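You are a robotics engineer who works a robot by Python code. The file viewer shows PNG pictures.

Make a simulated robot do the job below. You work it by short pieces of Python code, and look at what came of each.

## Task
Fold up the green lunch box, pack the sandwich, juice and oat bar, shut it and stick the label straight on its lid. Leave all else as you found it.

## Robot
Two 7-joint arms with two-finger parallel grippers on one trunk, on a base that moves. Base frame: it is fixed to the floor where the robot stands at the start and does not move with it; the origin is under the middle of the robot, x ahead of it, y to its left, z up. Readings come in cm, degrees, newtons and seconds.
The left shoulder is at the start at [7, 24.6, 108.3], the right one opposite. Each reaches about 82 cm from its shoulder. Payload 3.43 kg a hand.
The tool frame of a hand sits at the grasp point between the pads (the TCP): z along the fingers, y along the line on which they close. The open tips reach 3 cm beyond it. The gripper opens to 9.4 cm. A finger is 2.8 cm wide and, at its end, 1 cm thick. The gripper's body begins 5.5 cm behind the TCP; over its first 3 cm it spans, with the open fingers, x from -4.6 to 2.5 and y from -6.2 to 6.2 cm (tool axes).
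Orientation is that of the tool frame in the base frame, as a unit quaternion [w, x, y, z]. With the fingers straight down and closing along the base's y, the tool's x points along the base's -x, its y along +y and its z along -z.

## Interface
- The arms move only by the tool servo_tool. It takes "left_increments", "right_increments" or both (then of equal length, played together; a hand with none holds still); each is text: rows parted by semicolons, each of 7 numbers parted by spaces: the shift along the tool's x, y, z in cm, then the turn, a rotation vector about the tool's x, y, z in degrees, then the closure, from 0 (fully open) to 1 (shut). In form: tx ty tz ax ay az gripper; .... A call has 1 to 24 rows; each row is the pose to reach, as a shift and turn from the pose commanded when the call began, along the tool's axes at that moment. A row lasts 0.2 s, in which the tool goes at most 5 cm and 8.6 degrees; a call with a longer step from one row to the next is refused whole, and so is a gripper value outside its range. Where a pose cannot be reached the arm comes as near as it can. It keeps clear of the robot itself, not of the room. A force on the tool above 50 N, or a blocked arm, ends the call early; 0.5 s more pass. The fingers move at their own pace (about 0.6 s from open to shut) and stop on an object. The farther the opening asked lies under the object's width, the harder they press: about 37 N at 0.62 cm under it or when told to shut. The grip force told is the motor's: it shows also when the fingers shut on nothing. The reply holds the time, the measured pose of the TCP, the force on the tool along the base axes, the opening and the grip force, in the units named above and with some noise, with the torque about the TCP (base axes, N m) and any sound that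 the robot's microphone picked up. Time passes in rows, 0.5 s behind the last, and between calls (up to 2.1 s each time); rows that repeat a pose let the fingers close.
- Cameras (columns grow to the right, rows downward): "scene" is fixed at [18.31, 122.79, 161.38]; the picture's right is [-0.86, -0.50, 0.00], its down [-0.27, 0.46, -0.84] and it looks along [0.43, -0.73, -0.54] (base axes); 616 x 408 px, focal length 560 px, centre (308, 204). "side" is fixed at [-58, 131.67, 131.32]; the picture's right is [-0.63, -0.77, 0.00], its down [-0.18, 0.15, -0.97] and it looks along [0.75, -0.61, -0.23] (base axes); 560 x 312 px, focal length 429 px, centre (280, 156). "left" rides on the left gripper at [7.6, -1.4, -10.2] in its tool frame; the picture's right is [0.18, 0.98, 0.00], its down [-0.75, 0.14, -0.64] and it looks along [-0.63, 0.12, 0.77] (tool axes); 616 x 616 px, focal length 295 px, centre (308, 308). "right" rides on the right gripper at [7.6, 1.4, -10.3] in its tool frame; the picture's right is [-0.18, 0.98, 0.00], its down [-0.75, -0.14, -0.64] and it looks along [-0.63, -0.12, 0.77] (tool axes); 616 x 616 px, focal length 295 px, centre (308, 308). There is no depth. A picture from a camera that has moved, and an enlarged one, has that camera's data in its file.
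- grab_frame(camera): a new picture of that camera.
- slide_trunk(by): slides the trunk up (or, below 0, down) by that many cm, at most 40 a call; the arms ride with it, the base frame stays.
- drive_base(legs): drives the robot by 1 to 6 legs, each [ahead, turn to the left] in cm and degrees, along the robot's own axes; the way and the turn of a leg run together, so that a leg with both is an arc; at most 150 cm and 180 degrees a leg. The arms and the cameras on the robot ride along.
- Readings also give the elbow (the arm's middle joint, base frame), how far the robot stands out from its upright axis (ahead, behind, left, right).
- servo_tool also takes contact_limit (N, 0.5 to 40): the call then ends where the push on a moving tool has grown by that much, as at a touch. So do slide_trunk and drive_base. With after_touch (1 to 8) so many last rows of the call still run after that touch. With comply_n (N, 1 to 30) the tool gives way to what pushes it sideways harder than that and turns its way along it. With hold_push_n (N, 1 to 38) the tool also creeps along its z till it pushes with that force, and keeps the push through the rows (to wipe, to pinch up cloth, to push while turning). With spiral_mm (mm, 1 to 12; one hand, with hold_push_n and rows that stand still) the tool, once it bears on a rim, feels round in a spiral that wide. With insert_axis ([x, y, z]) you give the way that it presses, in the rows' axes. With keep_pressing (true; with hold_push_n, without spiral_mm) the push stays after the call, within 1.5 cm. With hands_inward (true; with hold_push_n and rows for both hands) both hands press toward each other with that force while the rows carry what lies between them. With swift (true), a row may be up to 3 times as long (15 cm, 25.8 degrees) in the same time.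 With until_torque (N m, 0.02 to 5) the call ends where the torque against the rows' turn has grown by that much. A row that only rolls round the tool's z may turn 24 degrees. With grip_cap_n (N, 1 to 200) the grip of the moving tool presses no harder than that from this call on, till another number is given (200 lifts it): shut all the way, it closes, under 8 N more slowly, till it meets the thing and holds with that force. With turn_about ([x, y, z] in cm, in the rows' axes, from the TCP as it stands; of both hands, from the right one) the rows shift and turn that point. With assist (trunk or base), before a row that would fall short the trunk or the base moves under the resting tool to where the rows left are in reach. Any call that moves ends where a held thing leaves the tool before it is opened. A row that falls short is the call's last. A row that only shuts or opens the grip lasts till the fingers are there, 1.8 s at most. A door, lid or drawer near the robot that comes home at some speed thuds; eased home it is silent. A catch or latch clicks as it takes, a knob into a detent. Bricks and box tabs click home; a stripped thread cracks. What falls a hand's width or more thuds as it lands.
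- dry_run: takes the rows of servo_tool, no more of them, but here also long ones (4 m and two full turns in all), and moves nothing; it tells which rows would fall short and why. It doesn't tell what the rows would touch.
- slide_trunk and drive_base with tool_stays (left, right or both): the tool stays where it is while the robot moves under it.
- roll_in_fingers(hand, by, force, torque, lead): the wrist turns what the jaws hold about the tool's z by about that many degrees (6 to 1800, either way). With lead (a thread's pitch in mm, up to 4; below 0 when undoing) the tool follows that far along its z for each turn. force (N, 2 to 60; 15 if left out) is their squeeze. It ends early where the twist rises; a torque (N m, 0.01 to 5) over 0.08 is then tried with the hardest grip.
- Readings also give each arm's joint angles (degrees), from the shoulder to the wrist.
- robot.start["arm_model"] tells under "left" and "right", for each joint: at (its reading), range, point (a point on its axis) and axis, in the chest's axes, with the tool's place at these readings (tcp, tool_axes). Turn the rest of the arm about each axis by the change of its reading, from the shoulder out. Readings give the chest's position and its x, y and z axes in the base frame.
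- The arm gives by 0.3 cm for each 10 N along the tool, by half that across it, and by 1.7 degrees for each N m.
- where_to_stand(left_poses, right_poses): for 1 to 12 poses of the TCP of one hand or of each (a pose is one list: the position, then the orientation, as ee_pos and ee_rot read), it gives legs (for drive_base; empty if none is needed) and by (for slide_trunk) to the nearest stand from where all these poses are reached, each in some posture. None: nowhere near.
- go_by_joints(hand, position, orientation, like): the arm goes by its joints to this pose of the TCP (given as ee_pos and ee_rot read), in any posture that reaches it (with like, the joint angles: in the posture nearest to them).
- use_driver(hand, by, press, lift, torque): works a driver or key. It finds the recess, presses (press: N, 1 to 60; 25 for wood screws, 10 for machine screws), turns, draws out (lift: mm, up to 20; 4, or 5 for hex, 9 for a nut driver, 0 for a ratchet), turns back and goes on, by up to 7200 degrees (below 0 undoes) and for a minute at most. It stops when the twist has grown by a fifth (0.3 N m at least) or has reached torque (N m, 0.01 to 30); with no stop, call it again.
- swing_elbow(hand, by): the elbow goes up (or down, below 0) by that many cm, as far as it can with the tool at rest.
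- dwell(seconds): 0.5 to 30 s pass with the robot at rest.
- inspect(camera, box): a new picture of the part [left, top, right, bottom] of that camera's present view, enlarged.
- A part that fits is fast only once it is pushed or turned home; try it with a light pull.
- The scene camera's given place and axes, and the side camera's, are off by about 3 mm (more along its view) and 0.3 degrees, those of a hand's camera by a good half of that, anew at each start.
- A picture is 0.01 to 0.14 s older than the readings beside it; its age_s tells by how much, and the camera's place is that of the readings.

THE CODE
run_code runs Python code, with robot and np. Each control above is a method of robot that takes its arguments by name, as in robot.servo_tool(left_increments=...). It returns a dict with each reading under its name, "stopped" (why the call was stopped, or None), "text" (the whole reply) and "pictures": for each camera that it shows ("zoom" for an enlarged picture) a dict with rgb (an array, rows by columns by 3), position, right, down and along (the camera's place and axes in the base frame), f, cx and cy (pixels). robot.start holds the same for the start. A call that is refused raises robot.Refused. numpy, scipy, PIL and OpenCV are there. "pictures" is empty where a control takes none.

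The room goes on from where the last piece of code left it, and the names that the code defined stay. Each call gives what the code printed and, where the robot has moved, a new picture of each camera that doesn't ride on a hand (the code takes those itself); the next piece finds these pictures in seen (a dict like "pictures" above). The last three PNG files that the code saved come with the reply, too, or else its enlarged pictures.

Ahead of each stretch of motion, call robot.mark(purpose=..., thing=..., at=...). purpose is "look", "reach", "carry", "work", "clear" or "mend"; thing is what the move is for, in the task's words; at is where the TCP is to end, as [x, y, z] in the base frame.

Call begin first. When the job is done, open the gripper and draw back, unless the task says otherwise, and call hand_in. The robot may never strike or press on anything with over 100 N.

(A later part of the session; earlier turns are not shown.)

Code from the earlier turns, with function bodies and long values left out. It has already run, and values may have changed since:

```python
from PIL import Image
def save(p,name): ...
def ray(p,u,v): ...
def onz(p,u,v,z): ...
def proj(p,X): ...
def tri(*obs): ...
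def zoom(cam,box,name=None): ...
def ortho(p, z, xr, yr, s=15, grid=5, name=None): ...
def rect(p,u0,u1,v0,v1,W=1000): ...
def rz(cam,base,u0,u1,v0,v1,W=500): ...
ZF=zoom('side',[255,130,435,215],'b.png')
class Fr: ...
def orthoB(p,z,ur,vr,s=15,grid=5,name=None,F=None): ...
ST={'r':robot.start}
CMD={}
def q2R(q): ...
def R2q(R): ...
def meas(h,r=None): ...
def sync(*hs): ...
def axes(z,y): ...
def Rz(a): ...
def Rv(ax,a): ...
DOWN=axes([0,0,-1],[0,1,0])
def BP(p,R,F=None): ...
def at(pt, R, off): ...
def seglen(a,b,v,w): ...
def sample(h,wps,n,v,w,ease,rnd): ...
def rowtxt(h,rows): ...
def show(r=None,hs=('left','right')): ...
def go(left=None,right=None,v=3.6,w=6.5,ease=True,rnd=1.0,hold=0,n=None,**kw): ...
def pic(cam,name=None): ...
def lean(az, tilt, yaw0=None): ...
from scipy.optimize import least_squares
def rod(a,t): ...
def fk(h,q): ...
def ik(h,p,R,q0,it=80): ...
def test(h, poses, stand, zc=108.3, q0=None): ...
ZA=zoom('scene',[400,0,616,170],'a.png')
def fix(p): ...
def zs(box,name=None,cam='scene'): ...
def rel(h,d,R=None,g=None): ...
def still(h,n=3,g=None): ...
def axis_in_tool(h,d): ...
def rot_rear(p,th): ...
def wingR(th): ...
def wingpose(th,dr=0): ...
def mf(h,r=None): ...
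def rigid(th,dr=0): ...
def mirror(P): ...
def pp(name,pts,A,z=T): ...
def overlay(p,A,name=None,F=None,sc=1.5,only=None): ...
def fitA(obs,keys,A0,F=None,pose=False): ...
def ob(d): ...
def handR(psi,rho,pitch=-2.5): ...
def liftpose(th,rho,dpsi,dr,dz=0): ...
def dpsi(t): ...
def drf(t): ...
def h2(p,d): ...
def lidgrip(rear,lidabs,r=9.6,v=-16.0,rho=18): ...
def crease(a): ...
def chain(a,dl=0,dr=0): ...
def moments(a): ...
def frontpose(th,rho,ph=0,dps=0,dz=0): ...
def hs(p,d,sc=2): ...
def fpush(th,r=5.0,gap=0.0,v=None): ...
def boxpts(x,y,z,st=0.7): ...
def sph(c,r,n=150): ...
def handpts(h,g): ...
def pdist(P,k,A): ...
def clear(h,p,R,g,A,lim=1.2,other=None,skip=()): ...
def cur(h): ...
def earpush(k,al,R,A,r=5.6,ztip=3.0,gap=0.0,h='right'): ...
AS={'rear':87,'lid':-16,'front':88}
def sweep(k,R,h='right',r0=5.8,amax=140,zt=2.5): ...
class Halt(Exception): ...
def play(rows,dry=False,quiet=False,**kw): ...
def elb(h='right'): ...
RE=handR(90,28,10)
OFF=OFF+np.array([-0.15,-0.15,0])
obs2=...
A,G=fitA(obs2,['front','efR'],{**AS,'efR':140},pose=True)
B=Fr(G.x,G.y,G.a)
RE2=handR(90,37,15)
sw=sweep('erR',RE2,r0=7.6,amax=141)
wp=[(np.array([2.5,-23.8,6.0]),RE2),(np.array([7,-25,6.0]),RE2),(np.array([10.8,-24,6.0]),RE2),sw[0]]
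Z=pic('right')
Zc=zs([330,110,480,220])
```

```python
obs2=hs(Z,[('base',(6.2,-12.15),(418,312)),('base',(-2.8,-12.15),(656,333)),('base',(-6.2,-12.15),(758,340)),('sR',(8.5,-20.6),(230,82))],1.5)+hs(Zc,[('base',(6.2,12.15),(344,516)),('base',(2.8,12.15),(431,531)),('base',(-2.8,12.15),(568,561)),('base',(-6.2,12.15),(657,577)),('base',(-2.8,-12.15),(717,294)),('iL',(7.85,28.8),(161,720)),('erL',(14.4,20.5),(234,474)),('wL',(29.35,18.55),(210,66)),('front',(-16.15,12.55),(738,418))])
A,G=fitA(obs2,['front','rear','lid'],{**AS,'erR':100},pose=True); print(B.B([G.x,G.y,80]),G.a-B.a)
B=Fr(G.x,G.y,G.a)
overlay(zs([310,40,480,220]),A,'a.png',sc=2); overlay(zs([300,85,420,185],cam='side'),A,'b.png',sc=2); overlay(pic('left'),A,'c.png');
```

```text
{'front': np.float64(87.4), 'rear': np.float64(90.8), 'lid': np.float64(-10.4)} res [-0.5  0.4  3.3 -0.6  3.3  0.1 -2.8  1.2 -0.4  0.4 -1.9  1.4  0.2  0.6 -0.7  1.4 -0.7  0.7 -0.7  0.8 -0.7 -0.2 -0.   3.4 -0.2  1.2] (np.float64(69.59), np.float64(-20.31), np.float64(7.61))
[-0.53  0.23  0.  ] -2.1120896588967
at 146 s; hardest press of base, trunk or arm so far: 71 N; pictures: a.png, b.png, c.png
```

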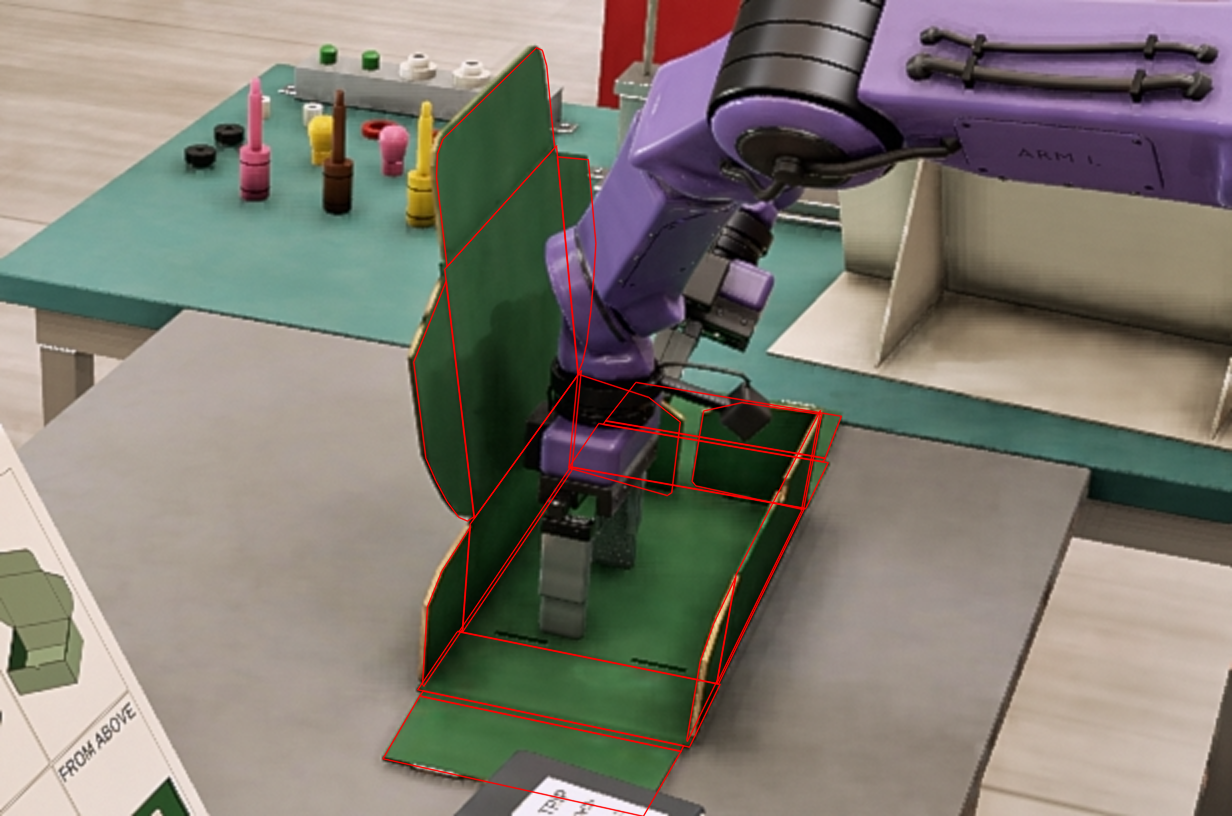

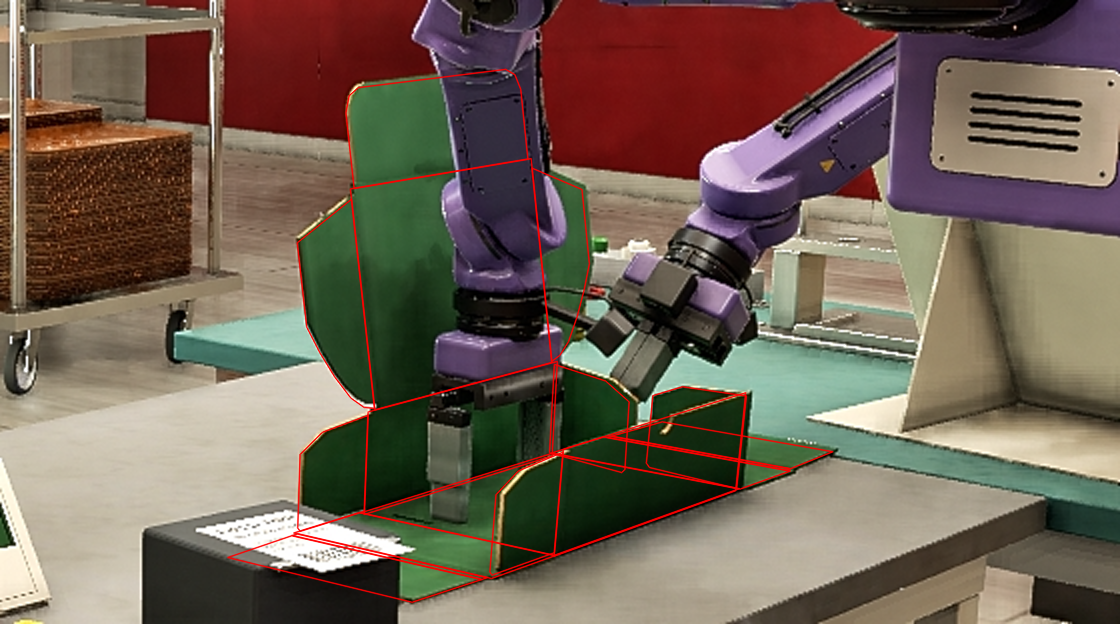

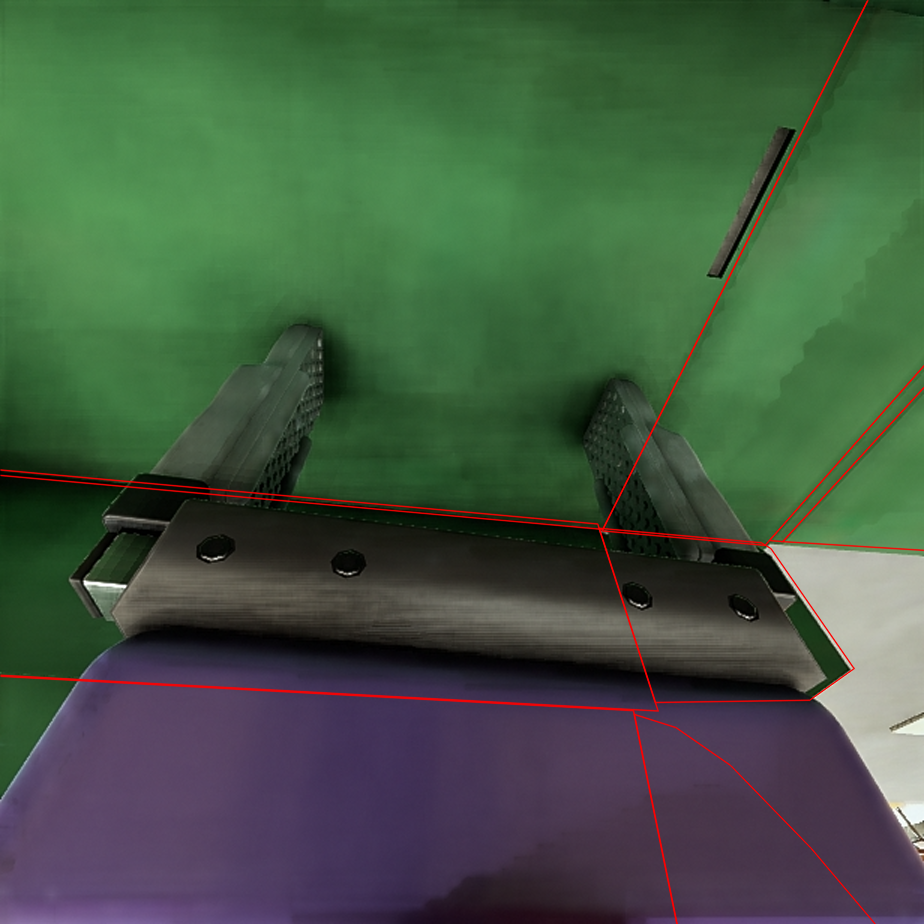

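```python
AS.update(rear=90,lid=-10,front=87.5)
RE3=handR(90,37,23)
sw=[earpush('erR',al,R,AS,r=5.8,ztip=2.5,gap=-0.05) for al,R in((115,handR(90,37,19)),(130,RE3),(141,RE3))]
for (p,R),al in zip(sw,[115,130,141]): print(al,p,clear('right',p,R,1,{**AS,'erR':al},other=cur('left')))
robot.mark(purpose="work",thing="green lunch box",at=list(B.W(sw[-1][0])))
r=go(right=[BP(*s) for s in sw],v=1.5,rnd=0.3,hold=2); elb()
Z=pic('right'); overlay(Z,{**AS,'erR':141},'a.png')
Zd=zs([330,120,400,175],cam='side'); overlay(Zd,{**AS,'erR':141},'b.png',sc=2);
```

```text
115 [  2.08 -13.24   5.89] fing-efR 0.8, fing-erR -0.1, hands 9.9
130 [  2.46 -11.78   5.87] fing-efR 1.0, fing-erR -0.1, hands 8.4
141 [  3.05 -10.73   5.87] fing-erR -0.1, body-efR 0.6, body-wR 1.1, hands 7.4
R box [  3.07 -10.87   5.97] z [ 0.31  0.6  -0.73] y [-0.92  0.01 -0.39] F [ 0.45 -2.68  0.5 ] open 0.01 gf 21.4 err [ 0.01 -0.14  0.1 ] q [ 85.  48.  54.  92. -38. -18. -96.]
  >> left_mean force: [-3.24, 3.14, 19.6]
  >> right_mean force: [0.41, -2.79, 0.55]
elbow [51.73, -61.28, 121.36]
at 147 s; hardest press of base, trunk or arm so far: 71 N; pictures: scene, side, a.png, b.png
```

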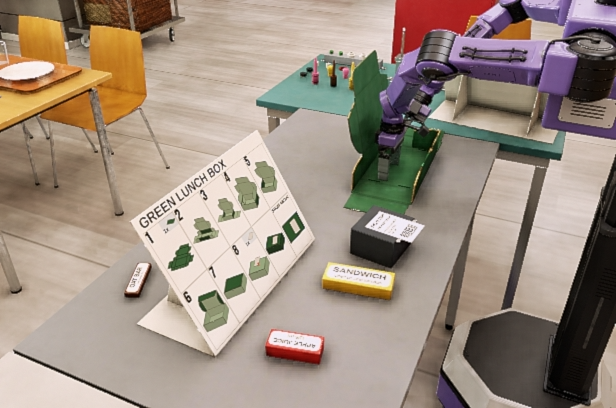

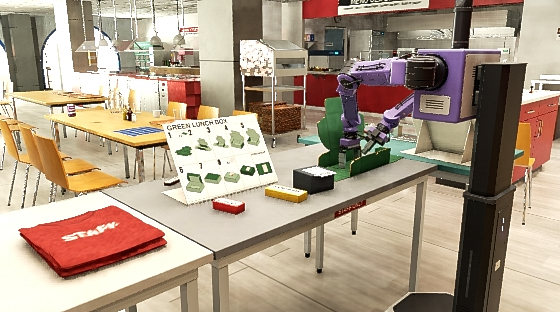

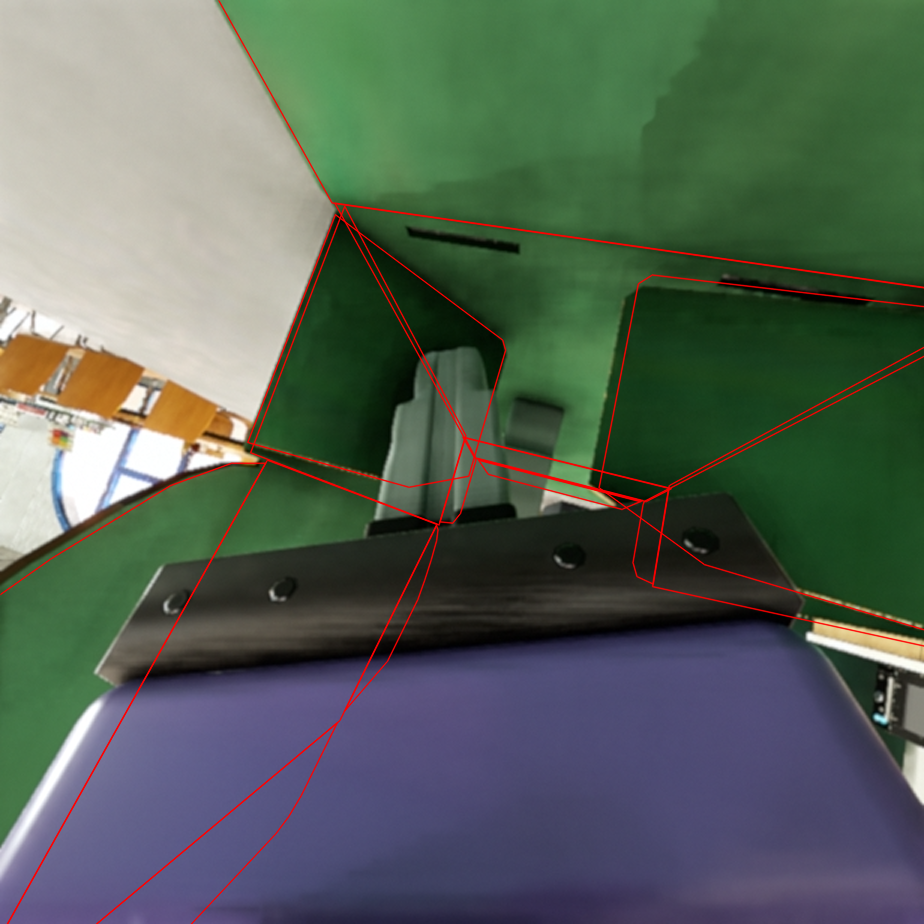

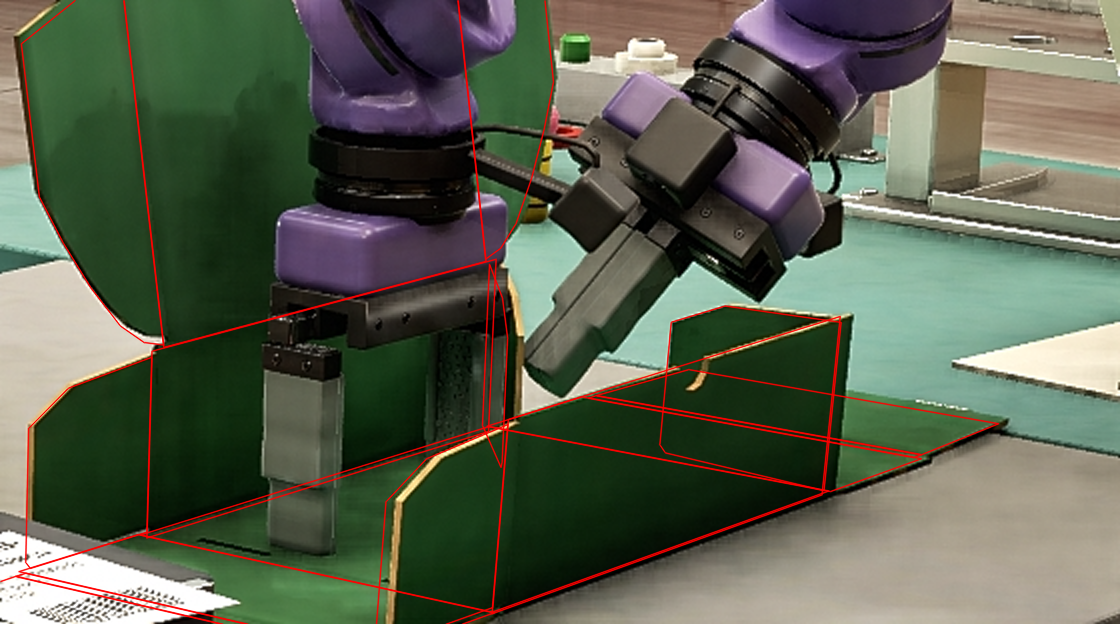

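```python
def sideR(s,rho=0,lam=0,dps=0): # s=-1 right, +1 left; rho leans toward the robot, lam leans outward
    return Rz(dps)*Rv([1,0,0],-s*lam)*DOWN*Rv([0,1,0],-rho)
print(sideR(-1,0,20).apply([0,0,1]),sideR(-1,25,0).apply([0,0,1]))
pS=np.array([0.4,-30.4,6.0])
wp=[BP(*earpush('erR',120,RE3,AS,r=6,ztip=2.6,gap=0.3)),BP([1.5,-18,6.6],handR(85,33,18)),BP([1,-26,9],handR(45,12,3)),BP(pS,sideR(-1,0,0,2))]
robot.mark(purpose="reach",thing="green lunch box",at=list(B.W(pS)))
go(right=wp,dry=True)
r=go(right=wp[:3]); elb(); assert ST['r']['right_elbow'][2]>116
r=go(right=wp[3:]); elb()
AS['erR']=90
Z=pic('right'); overlay(Z,AS,'a.png'); orthoB(Z,0.3,(-10,8),(-38,-22),s=50,grid=1,name='b.png')
Zd=zs([330,120,420,175],cam='side'); overlay(Zd,AS,'c.png',sc=2);
```

```text
[ 0.    0.34 -0.94] [ 0.42  0.   -0.91]
DRY 17 every row is in reach
R box [  1.09 -25.95   9.17] z [ 0.18  0.11 -0.98] y [-0.71  0.7  -0.05] F [-0.5   0.07  0.2 ] open 0.01 gf 21.9 err [0.09 0.05 0.17] q [122.  28.   6.  98. -28. -20. -34.]
elbow [54.08, -53.81, 135.93]
R box [  0.57 -30.43   5.9 ] z [ 0.  0. -1.] y [-0.04  1.    0.  ] F [ 0.27 -0.24  0.9 ] open 0.01 gf 22.0 err [ 0.17 -0.03 -0.1 ] q [114.  18.  -1.  86.  -5. -32.  -2.]
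elbow [56.18, -49.86, 133.42]
at 152 s; hardest press of base, trunk or arm so far: 71 N; pictures: scene, side, a.png, b.png, c.png
```

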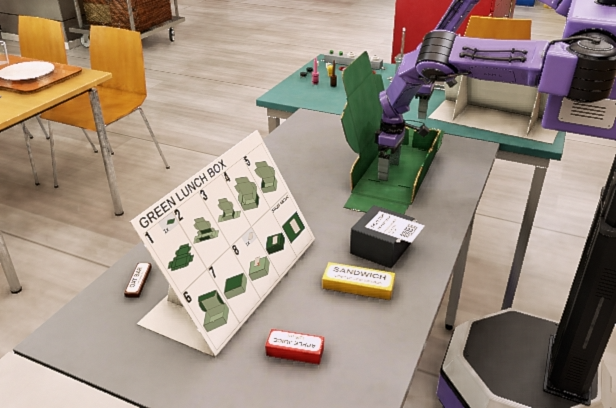

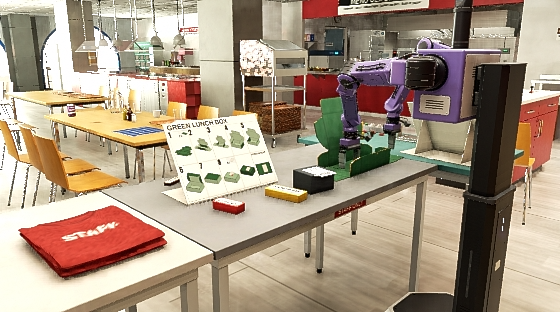

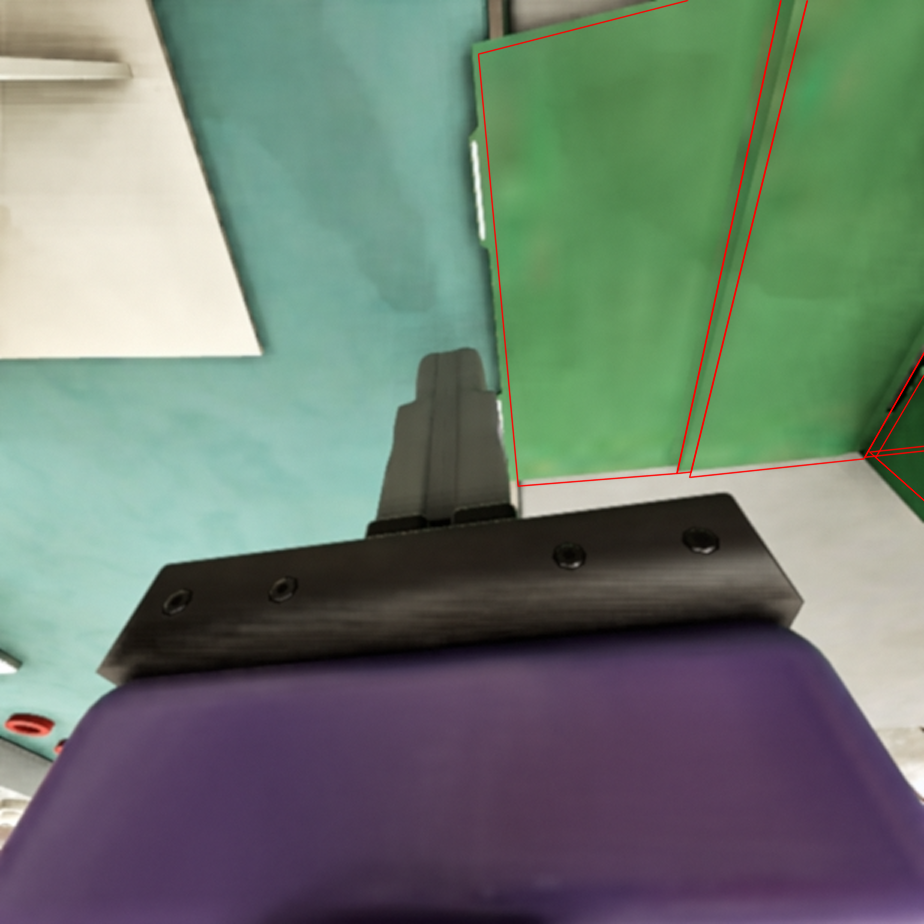

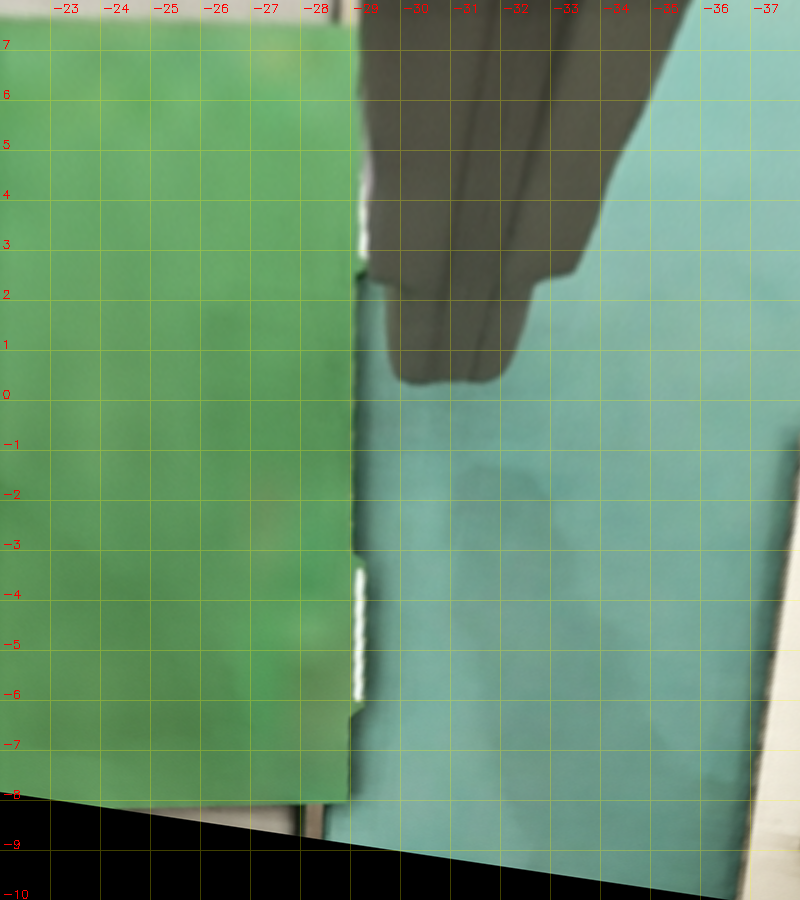

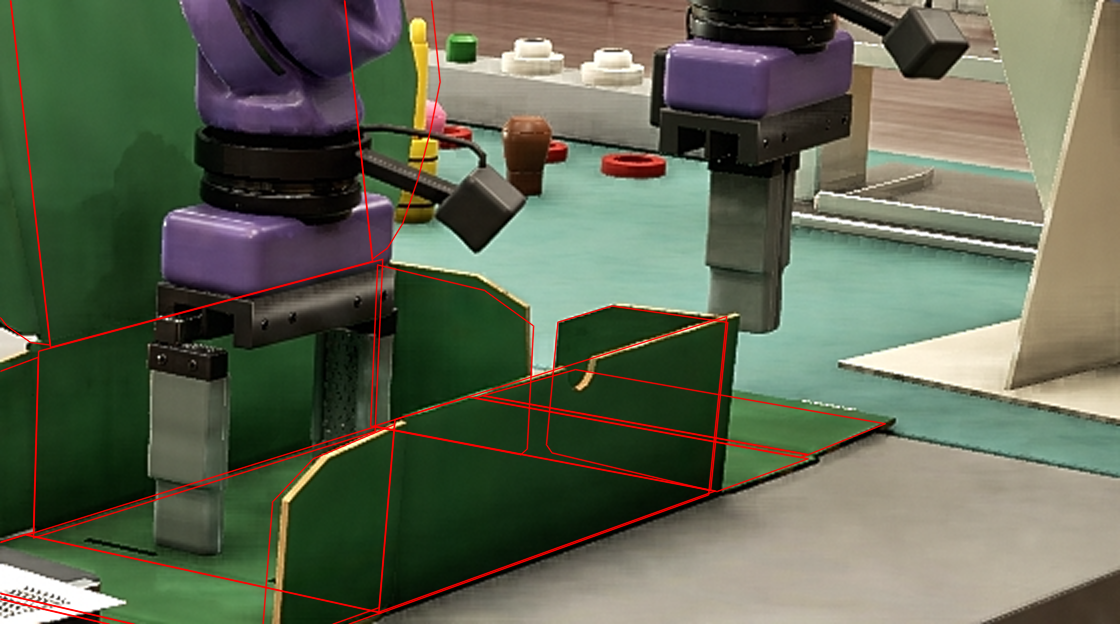

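```python
Zs=zs([400,90,500,156],'a.png')
X,e=tri((Z,261/1.5,354/1.5),(Zd,838/2,362/2)); print(B.B(X),e)
obs2=hs(Z,[('iR',(-7.85,-28.8),(472,44)),('iR',(7.85,-28.8),(513,481)),('sR',(8.5,-20.6),(688,472))],1.5)+hs(Zd,[('iR',(-7.85,-28.8),(895,420)),('sR',(-8.5,-20.6),(817,457))])
A,G=fitA(obs2,[],AS,pose=True); print(B.B([G.x,G.y,80]),G.a-B.a)
```

```text
[ -0.65 -38.09   0.42] [0.006144849425189958, 0.006144849425173251]
{} res [-1.3 -1.   1.2  0.8 -0.3  0.7 -1.7  1.7 -0.9  0.8] (np.float64(69.28), np.float64(-20.5), np.float64(7.79))
[-0.33 -0.15  0.  ] 0.17760662764287538
at 152 s; hardest press of base, trunk or arm so far: 71 N; pictures: a.png
```

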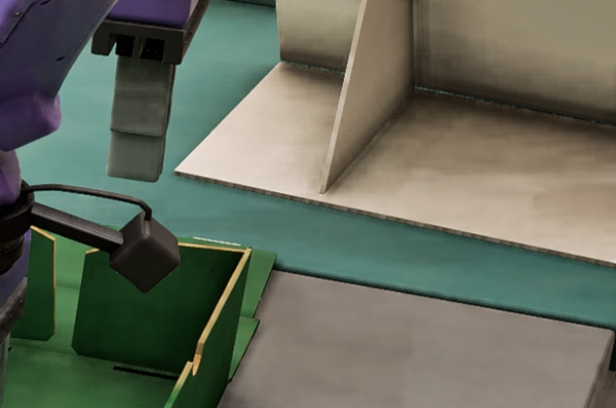

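```python
print('now scene',onz(Zs,176,173,80.4)-OFF,'start',onz(ZA,163,303,80.4))
print('now hand',onz(Z,261/1.5,354/1.5,80.4),'side',onz(Zd,419,181,80.4))
ZA5=zoom('scene',[400,0,616,170])
Image.fromarray(np.vstack([ZA['rgb'],ZA5['rgb']]).astype(np.uint8)).resize((924,1224)).save('a.png')
ZA6=zoom('side',[330,70,470,180]); ZF2=zoom('side',[255,130,435,215])
Image.fromarray(np.vstack([ZF['rgb'],ZF2['rgb']]).astype(np.uint8)).resize((1120,1248)).save('b.png')
```

```text
now scene [ 74.2  -57.72  80.4 ] start [ 72.16 -50.81  80.4 ]
now hand [ 74.   -58.16  80.4 ] side [ 74.06 -58.22  80.4 ]
at 152 s; hardest press of base, trunk or arm so far: 71 N; pictures: a.png, b.png
```

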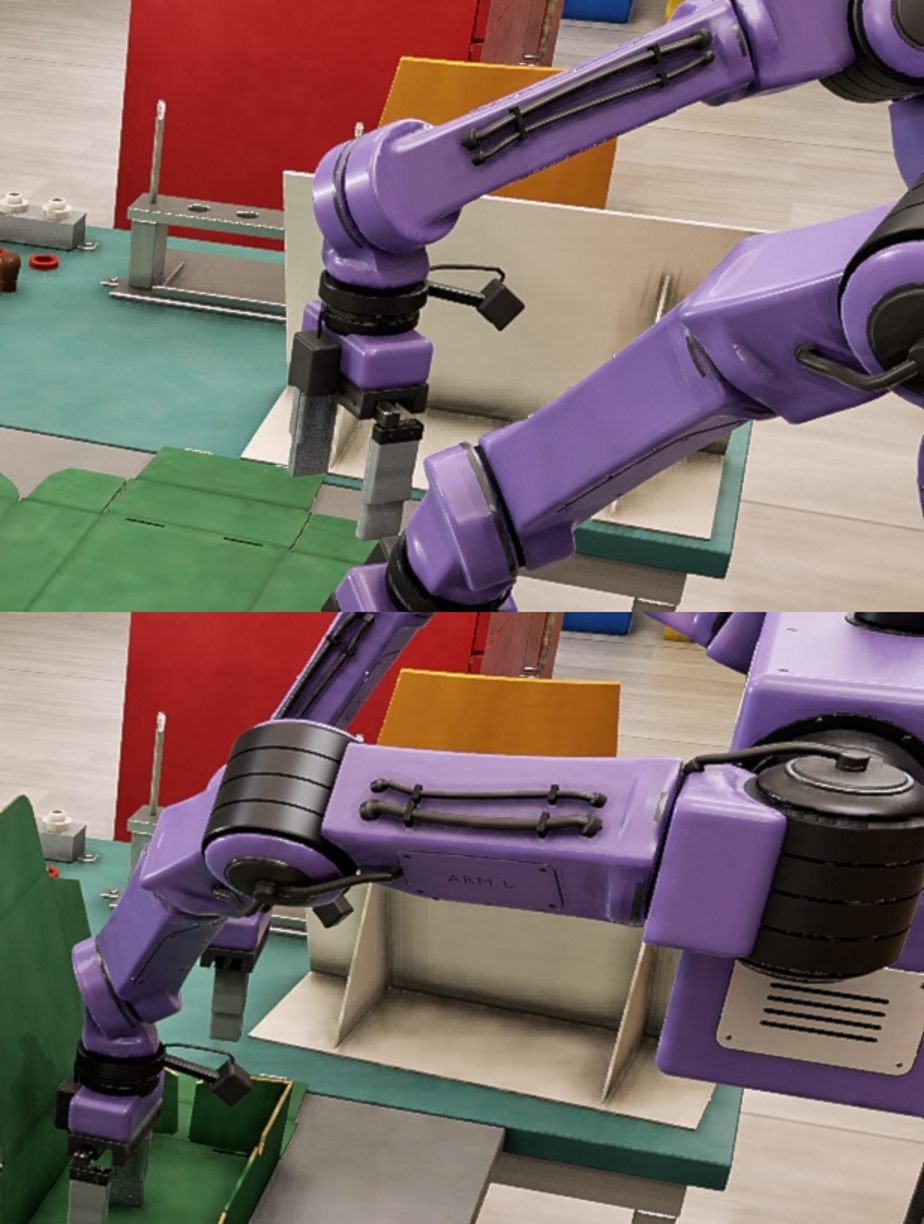

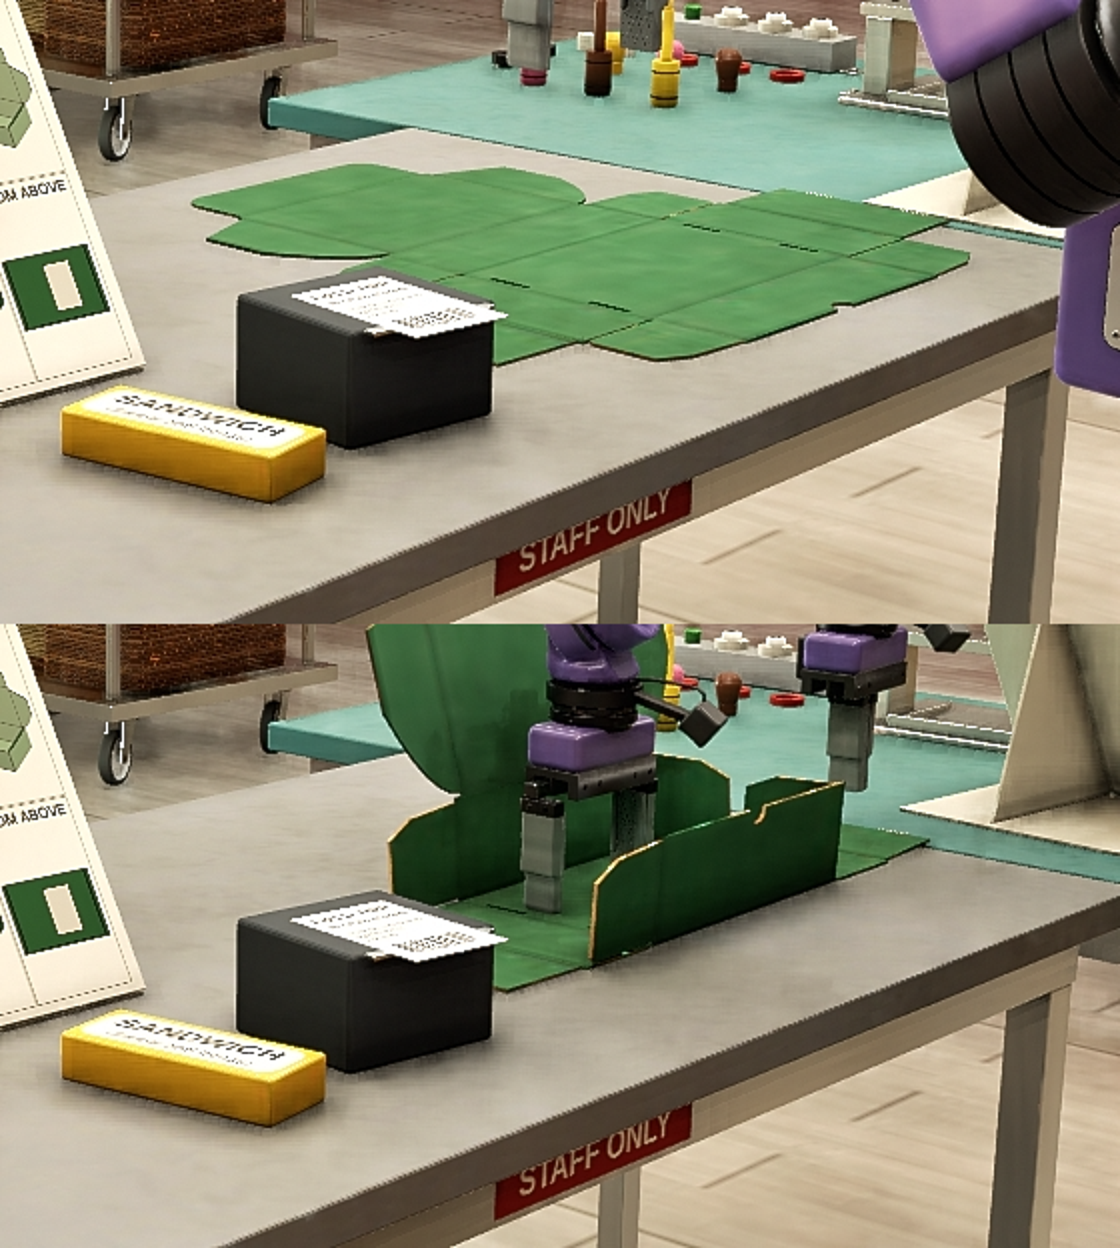

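```python
print('right corner start',onz(ZA,473,358,80.4),'now',onz(ZA5,465,344,80.4))
STAND0=[onz(ZA,163,303,80.4),onz(ZA,473,358,80.4)]
B=Fr(G.x,G.y,G.a); AS.update(rear=87,lid=-10)
RS=sideR(-1,0,0,1.5)   # far corner leads
TIPS=np.array([-1.4,1.0,3])
print(RS.apply([-1.4,1,3]),RS.apply([1.4,1,3]))
pS=at([1.9,-28.85-0.4,0],RS,TIPS)
robot.mark(purpose="reach",thing="green lunch box",at=list(B.W(pS)))
r=go(right=[BP(pS+[0,0,0.45],RS)],v=2)
r=go(right=[rel('right',[0,0,-0.8])],n=6,ease=False,contact_limit=2.5)
r=go(right=[rel('right',[0,0.62,-0.03])],n=2,ease=False,hold=2)
Z=zoom('right',[240,180,380,320],'a.png')
```

```text
right corner start [ 30.63 -54.96  80.4 ] now [ 32.32 -58.79  80.4 ]
[ 1.37  1.04 -3.  ] [-1.43  0.96 -3.  ]
R box [  0.61 -30.29   3.53] z [ 0.  0. -1.] y [-0.03  1.    0.  ] F [ 1.   -0.04 -0.7 ] open 0.01 gf 21.4 err [ 0.08 -0.    0.08] q [110.  18.  -0.  83.  -5. -30.  -2.]
R box [  0.65 -30.25   2.96] z [ 0.  0. -1.] y [-0.03  1.    0.  ] F [ 1.4 -0.8  1. ] open 0.01 gf 21.6 err [0. 0. 0.] q [109.  18.  -0.  83.  -5. -30.  -2.]
STOPPED stopped in row 6 (right hand): the force on the tool changed by as much as was asked; the commanded pose now lies on the row's line, as far along as the tool got
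R box [  0.48 -29.8    3.04] z [ 0. -0. -1.] y [-0.03  1.   -0.  ] F [-0.46 -1.86  0.5 ] open 0.01 gf 22.1 err [-0.17 -0.16  0.11] q [109.  17.  -0.  83.  -5. -29.  -2.]
  >> left_mean force: [-4.65, 4.02, 20.67]
  >> right_mean force: [0.4, -2.16, 1.57]
at 155 s; hardest press of base, trunk or arm so far: 71 N; pictures: scene, side, a.png
```

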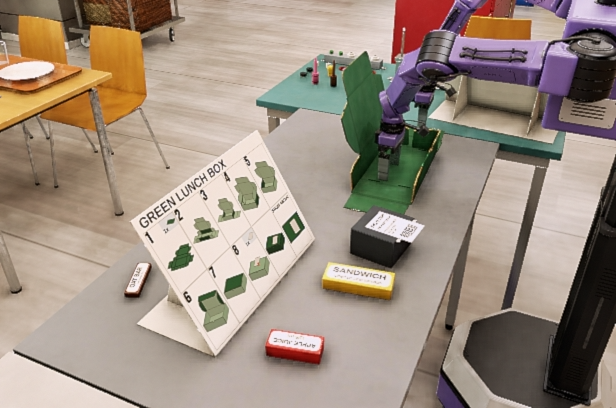

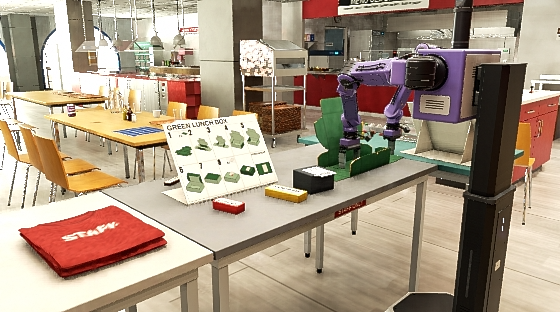

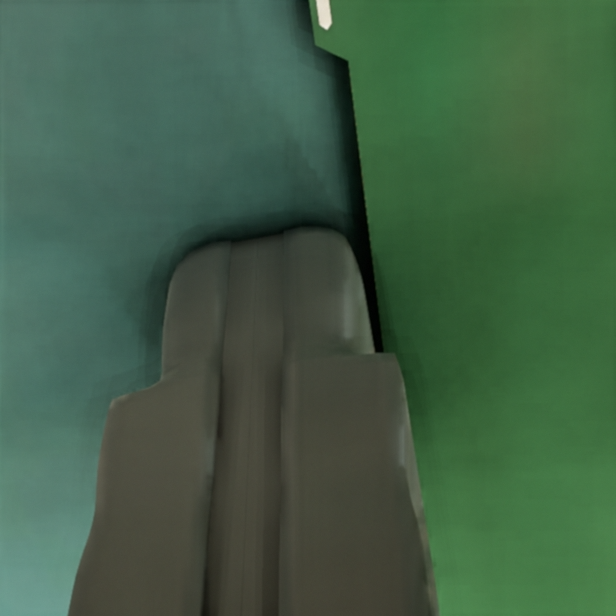

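```python
robot.mark(purpose="work",thing="green lunch box",at=list(B.W([-0.5,-29.5,6])))
r=go(right=[rel('right',[0,0.2,0])],n=1,hold=2)
F=mf('right')
if -F[1]-F[2]<3.5:
    r=go(right=[rel('right',[0,0.15,0])],n=1,hold=2)
cs0=B.B(CMD['right'][0])+(Rz(-B.a)*CMD['right'][1]).apply(TIPS); print(cs0)
def sidelift(s,c0,th,rho,lam,dps,dr=0):
    H=np.array([0,12.8*s,0.1]); R=sideR(s,rho,lam,dps); tip=np.array([-1.4,-s*1.0,3])
    c=H+Rv([s,0,0],th).apply(c0-H-[0,s*dr,0]); return at(c,R,tip),R
rows=[(*BP(*sidelift(-1,cs0,t,ro,0,1.5)),1.0) for t,ro in ((1.2,0),(3,4),(5,10),(5,10),(5,10))]
r=play({'right':rows})
Z=zoom('right',[220,160,400,340],'a.png'); zs([360,130,410,165],'b.png',cam='side');
```

```text
R box [  0.6  -29.58   3.02] z [ 0.  0. -1.] y [-0.03  1.    0.  ] F [ 0.15 -1.84  1.7 ] open 0.01 gf 22.1 err [-0.05 -0.15  0.09] q [109.  17.   0.  83.  -5. -29.  -2.]
  >> left_mean force: [-4.47, 3.8, 20.13]
  >> right_mean force: [-0.69, -1.56, 1.61]
R box [  0.6  -29.54   3.03] z [ 0. -0. -1.] y [-0.03  1.   -0.  ] F [ 0.79 -4.55  1.7 ] open 0.01 gf 21.4 err [-0.05 -0.26  0.1 ] q [109.  17.  -0.  83.  -5. -29.  -1.]
  >> left_mean force: [-4.75, 4.49, 20.94]
  >> right_mean force: [1.22, -4.58, 2.16]
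[  2.04 -28.24  -0.06]
R box [  0.16 -29.39   4.05] z [ 0.17 -0.   -0.99] y [-0.02  1.   -0.01] F [ 0.35 -4.09  0.4 ] open 0.01 gf 21.8 err [-0.   -0.14  0.05] q [114.  18.  -2.  94. -10. -12.  -7.]
  >> left_mean force: [-4.35, 4.02, 20.72]
  >> right_mean force: [1.93, -3.38, 0.04]
at 158 s; hardest press of base, trunk or arm so far: 71 N; pictures: scene, side, a.png, b.png
```

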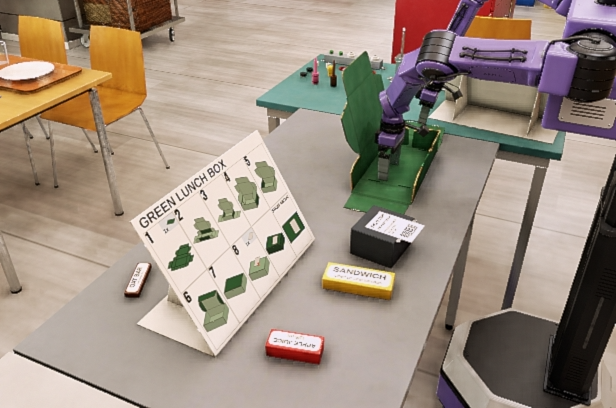

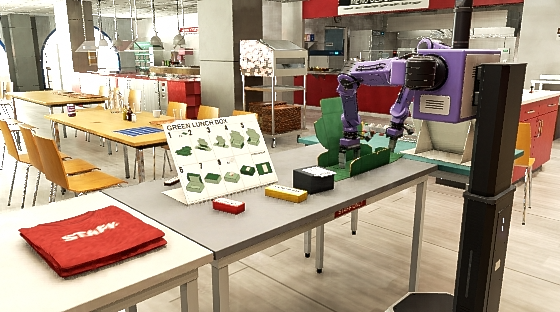

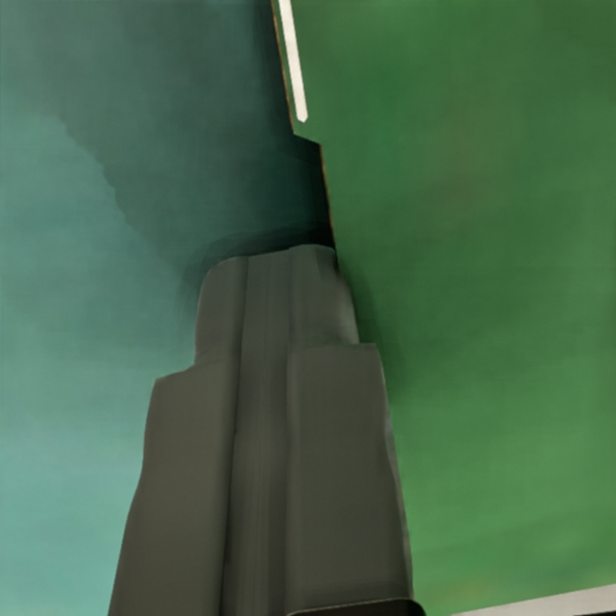

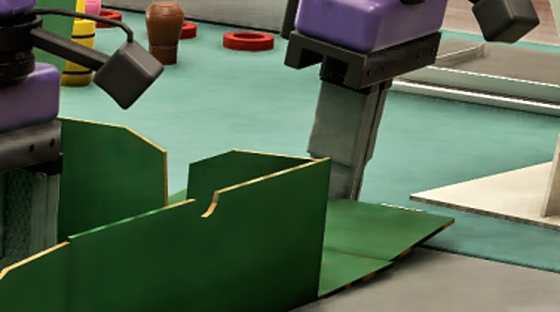

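```python
robot.mark(purpose="work",thing="green lunch box",at=list(B.W(sidelift(-1,cs0,30,22,20,0)[0])))
cs1=cs0+[0.12,0,0]
def srow(t,ro,la,dp,dr): return (*BP(*sidelift(-1,cs1,t,ro,la,dp,dr)),1.0)
r=play({'right':[srow(*x) for x in ((6.5,12,3,1.2,0.03),(9,15,7,0.8,0.06),(12,18,11,0.3,0.09),(14.5,21,14,0,0.11),(16,22,15,-0.3,0.13),(16,22,15,-0.3,0.13),(16,22,15,-0.3,0.13))]}); elb()
ims=[np.hstack([zoom('right',[220,160,400,340])['rgb'][100:412],zs([350,120,420,165],cam='side')['rgb']])]
if -mf('right')[1]>1.5:
    r=play({'right':[srow(*x) for x in ((19,22,16,-0.5,0.16),(24,22,18,-0.5,0.22),(29,22,20,-0.5,0.28),(32,22,20,-0.5,0.3),(32,22,20,-0.5,0.3),(32,22,20,-0.5,0.3))]}); elb()
    Zd=zs([350,120,420,165],cam='side'); ims.append(np.hstack([zoom('right',[220,160,400,340])['rgb'][100:412],Zd['rgb']]))
Image.fromarray(np.vstack(ims).astype(np.uint8)).save('a.png')
```

```text
R box [ -0.29 -29.3    6.23] z [ 0.38  0.24 -0.9 ] y [0.01 0.97 0.26] F [-0.37 -4.9   1.1 ] open 0.01 gf 21.6 err [-0.01 -0.2   0.14] q [118.  45.   8. 100. -17.  -6. -20.]
  >> left_mean force: [-3.35, 4.31, 20.61]
  >> right_mean force: [0.34, -4.05, 0.58]
elbow [50.78, -61.58, 131.74]
R box [ -0.33 -27.64   9.8 ] z [ 0.38  0.31 -0.87] y [0.01 0.94 0.34] F [-0.5  -1.45  0.  ] open 0.01 gf 21.5 err [-0.05 -0.22  0.04] q [125.  48.   7. 104. -15. -10. -18.]
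  >> left_mean force: [-3.63, 3.54, 20.61]
  >> right_mean force: [-0.82, -2.87, 0.75]
elbow [49.07, -63.1, 133.47]
at 161 s; hardest press of base, trunk or arm so far: 71 N; pictures: scene, side, a.png
```

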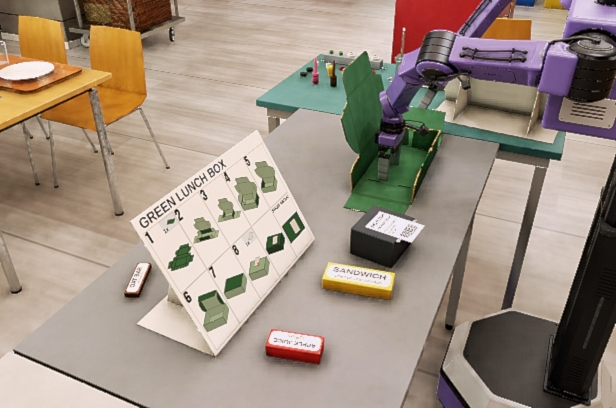

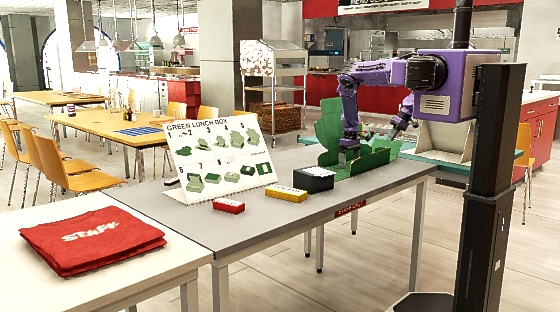

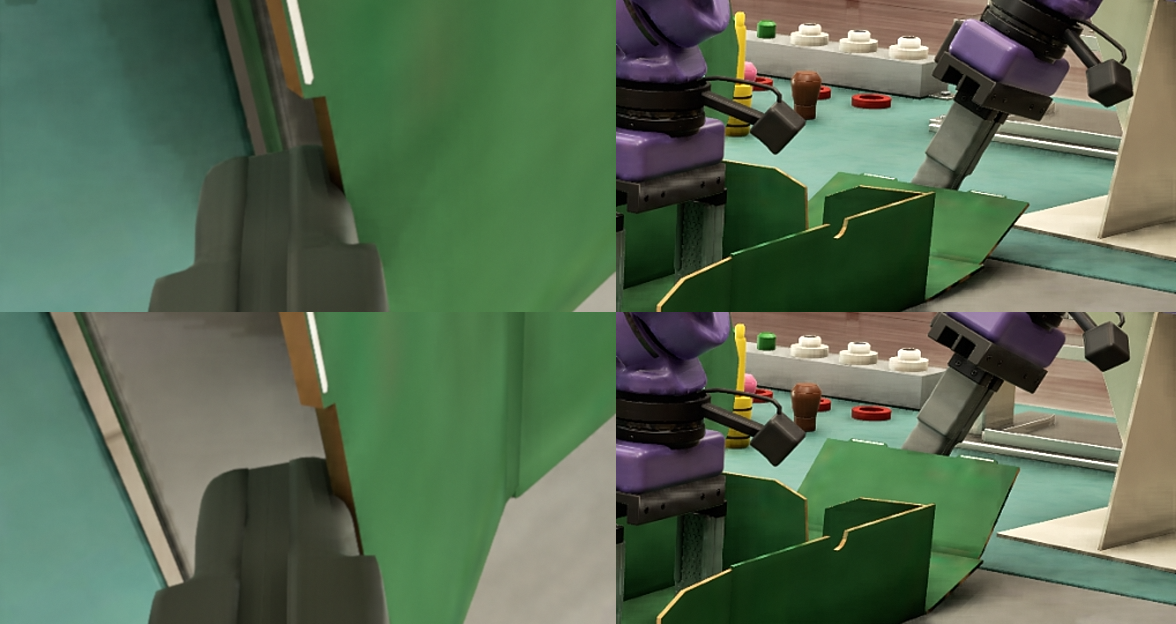

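```python
def fitside(obs,k,s0=30,f0=20):
    def f(x):
        A={**AS,'s'+k:x[0],'t'+k:x[1]/2,'i'+k:x[1]/2}
        return np.concatenate([proj(p,B.W(pp(n,[pt],A))[0])-np.array(uv) for p,n,pt,uv in obs])
    s=least_squares(f,[s0,f0]); print('wall %.1f fold %.1f'%tuple(s.x),np.round(s.fun,1)); return {**AS,'s'+k:s.x[0],'t'+k:s.x[1]/2,'i'+k:s.x[1]/2}
A=fitside([(Zd,'iR',(-7.85,-28.8),(403,155)),(Zd,'iR',(7.85,-28.8),(210,128)),(Zd,'sR',(-8.5,-20.6),(367,251))],'R')
overlay(Zd,A,'b.png',sc=2); overlay(pic('right'),A,'a.png');
p,R,_=cur('right'); print(p+R.apply([1.4,1,3]),p+R.apply([-1.4,1,3]),pp('iR',[(0,-28.8)],A,z=0))
```

```text
wall 17.0 fold 29.4 [-1.3  1.6 -1.  -0.3 -1.  -1. ]
[ -0.44 -25.35   7.  ] [  2.16 -25.73   7.99] [[  0.   -26.13   8.13]]
at 161 s; hardest press of base, trunk or arm so far: 71 N; pictures: b.png, a.png
```

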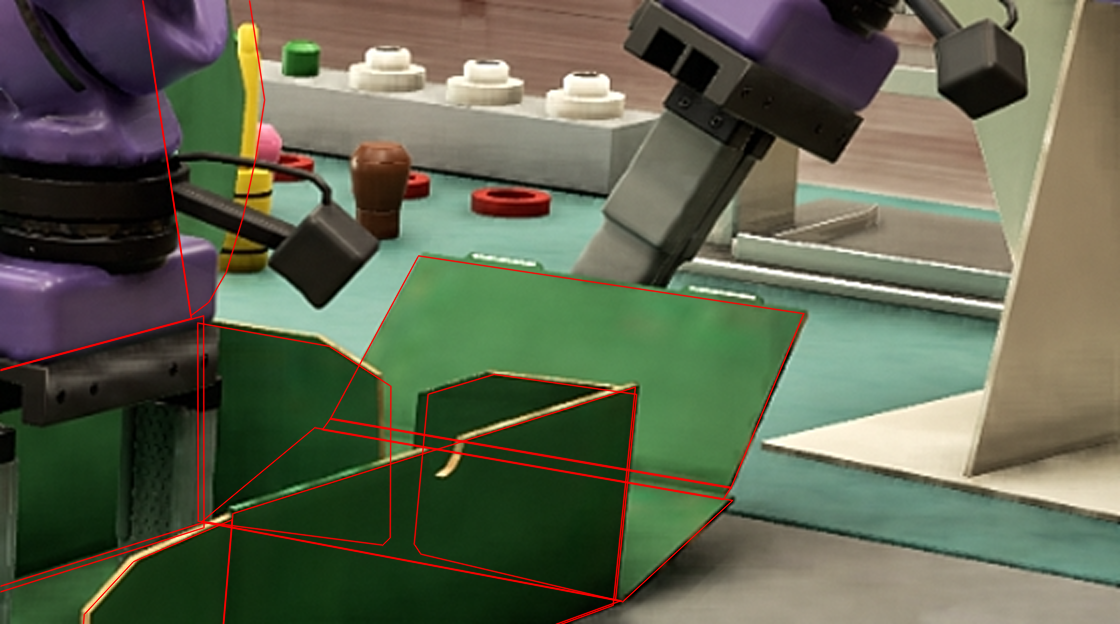

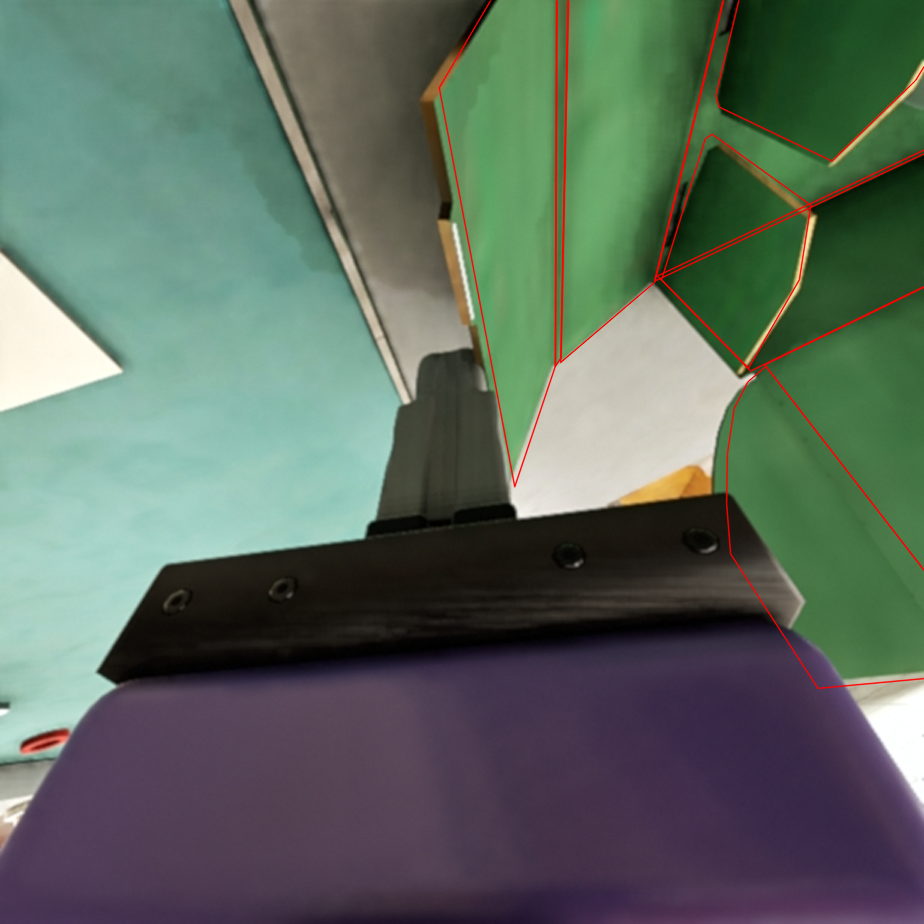

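```python
def corner(s): return np.array([1.4,-s*1.0,3])
HS=lambda s: np.array([0,12.8*s,0.15])
p,R,_=cur('right'); cc=p+R.apply(corner(-1)); u0=cc[0]
def chordpose(s,ch,rad,rho,lam,u=None):
    R=sideR(s,rho,lam,0); c=HS(s)+rad*np.array([0,s*np.cos(np.radians(ch)),np.sin(np.radians(ch))]); c[0]=u0 if u is None else u
    return at(c,R,corner(s)),R
d=cc-HS(-1); ch=np.degrees(np.arctan2(d[2],-d[1])); rad0=np.hypot(d[1],d[2]); print(ch,rad0)
robot.mark(purpose="work",thing="green lunch box",at=list(B.W(chordpose(-1,62,rad0,22,22)[0])))
r=go(right=[BP(*chordpose(-1,c,rad0-0.05,22,l)) for c,l in((38,22),(46,23),(54,24),(62,24))],v=2,rnd=0.3,hold=2); elb()
Zd=zs([345,110,425,165],'b.png',cam='side'); Z=pic('right','a.png')
```

```text
28.636358929484057 14.293907896432193
R box [ -0.31 -21.97  15.33] z [ 0.37  0.37 -0.85] y [0.01 0.91 0.4 ] F [ 0.05 -1.12  0.8 ] open 0.01 gf 21.9 err [-0.05 -0.22 -0.01] q [134.  43.   6. 112. -11. -11. -13.]
  >> left_mean force: [-3.65, 3.46, 20.39]
  >> right_mean force: [-0.4, -0.95, 0.97]
elbow [48.4, -61.21, 137.35]
at 163 s; hardest press of base, trunk or arm so far: 71 N; pictures: scene, side, b.png, a.png
```

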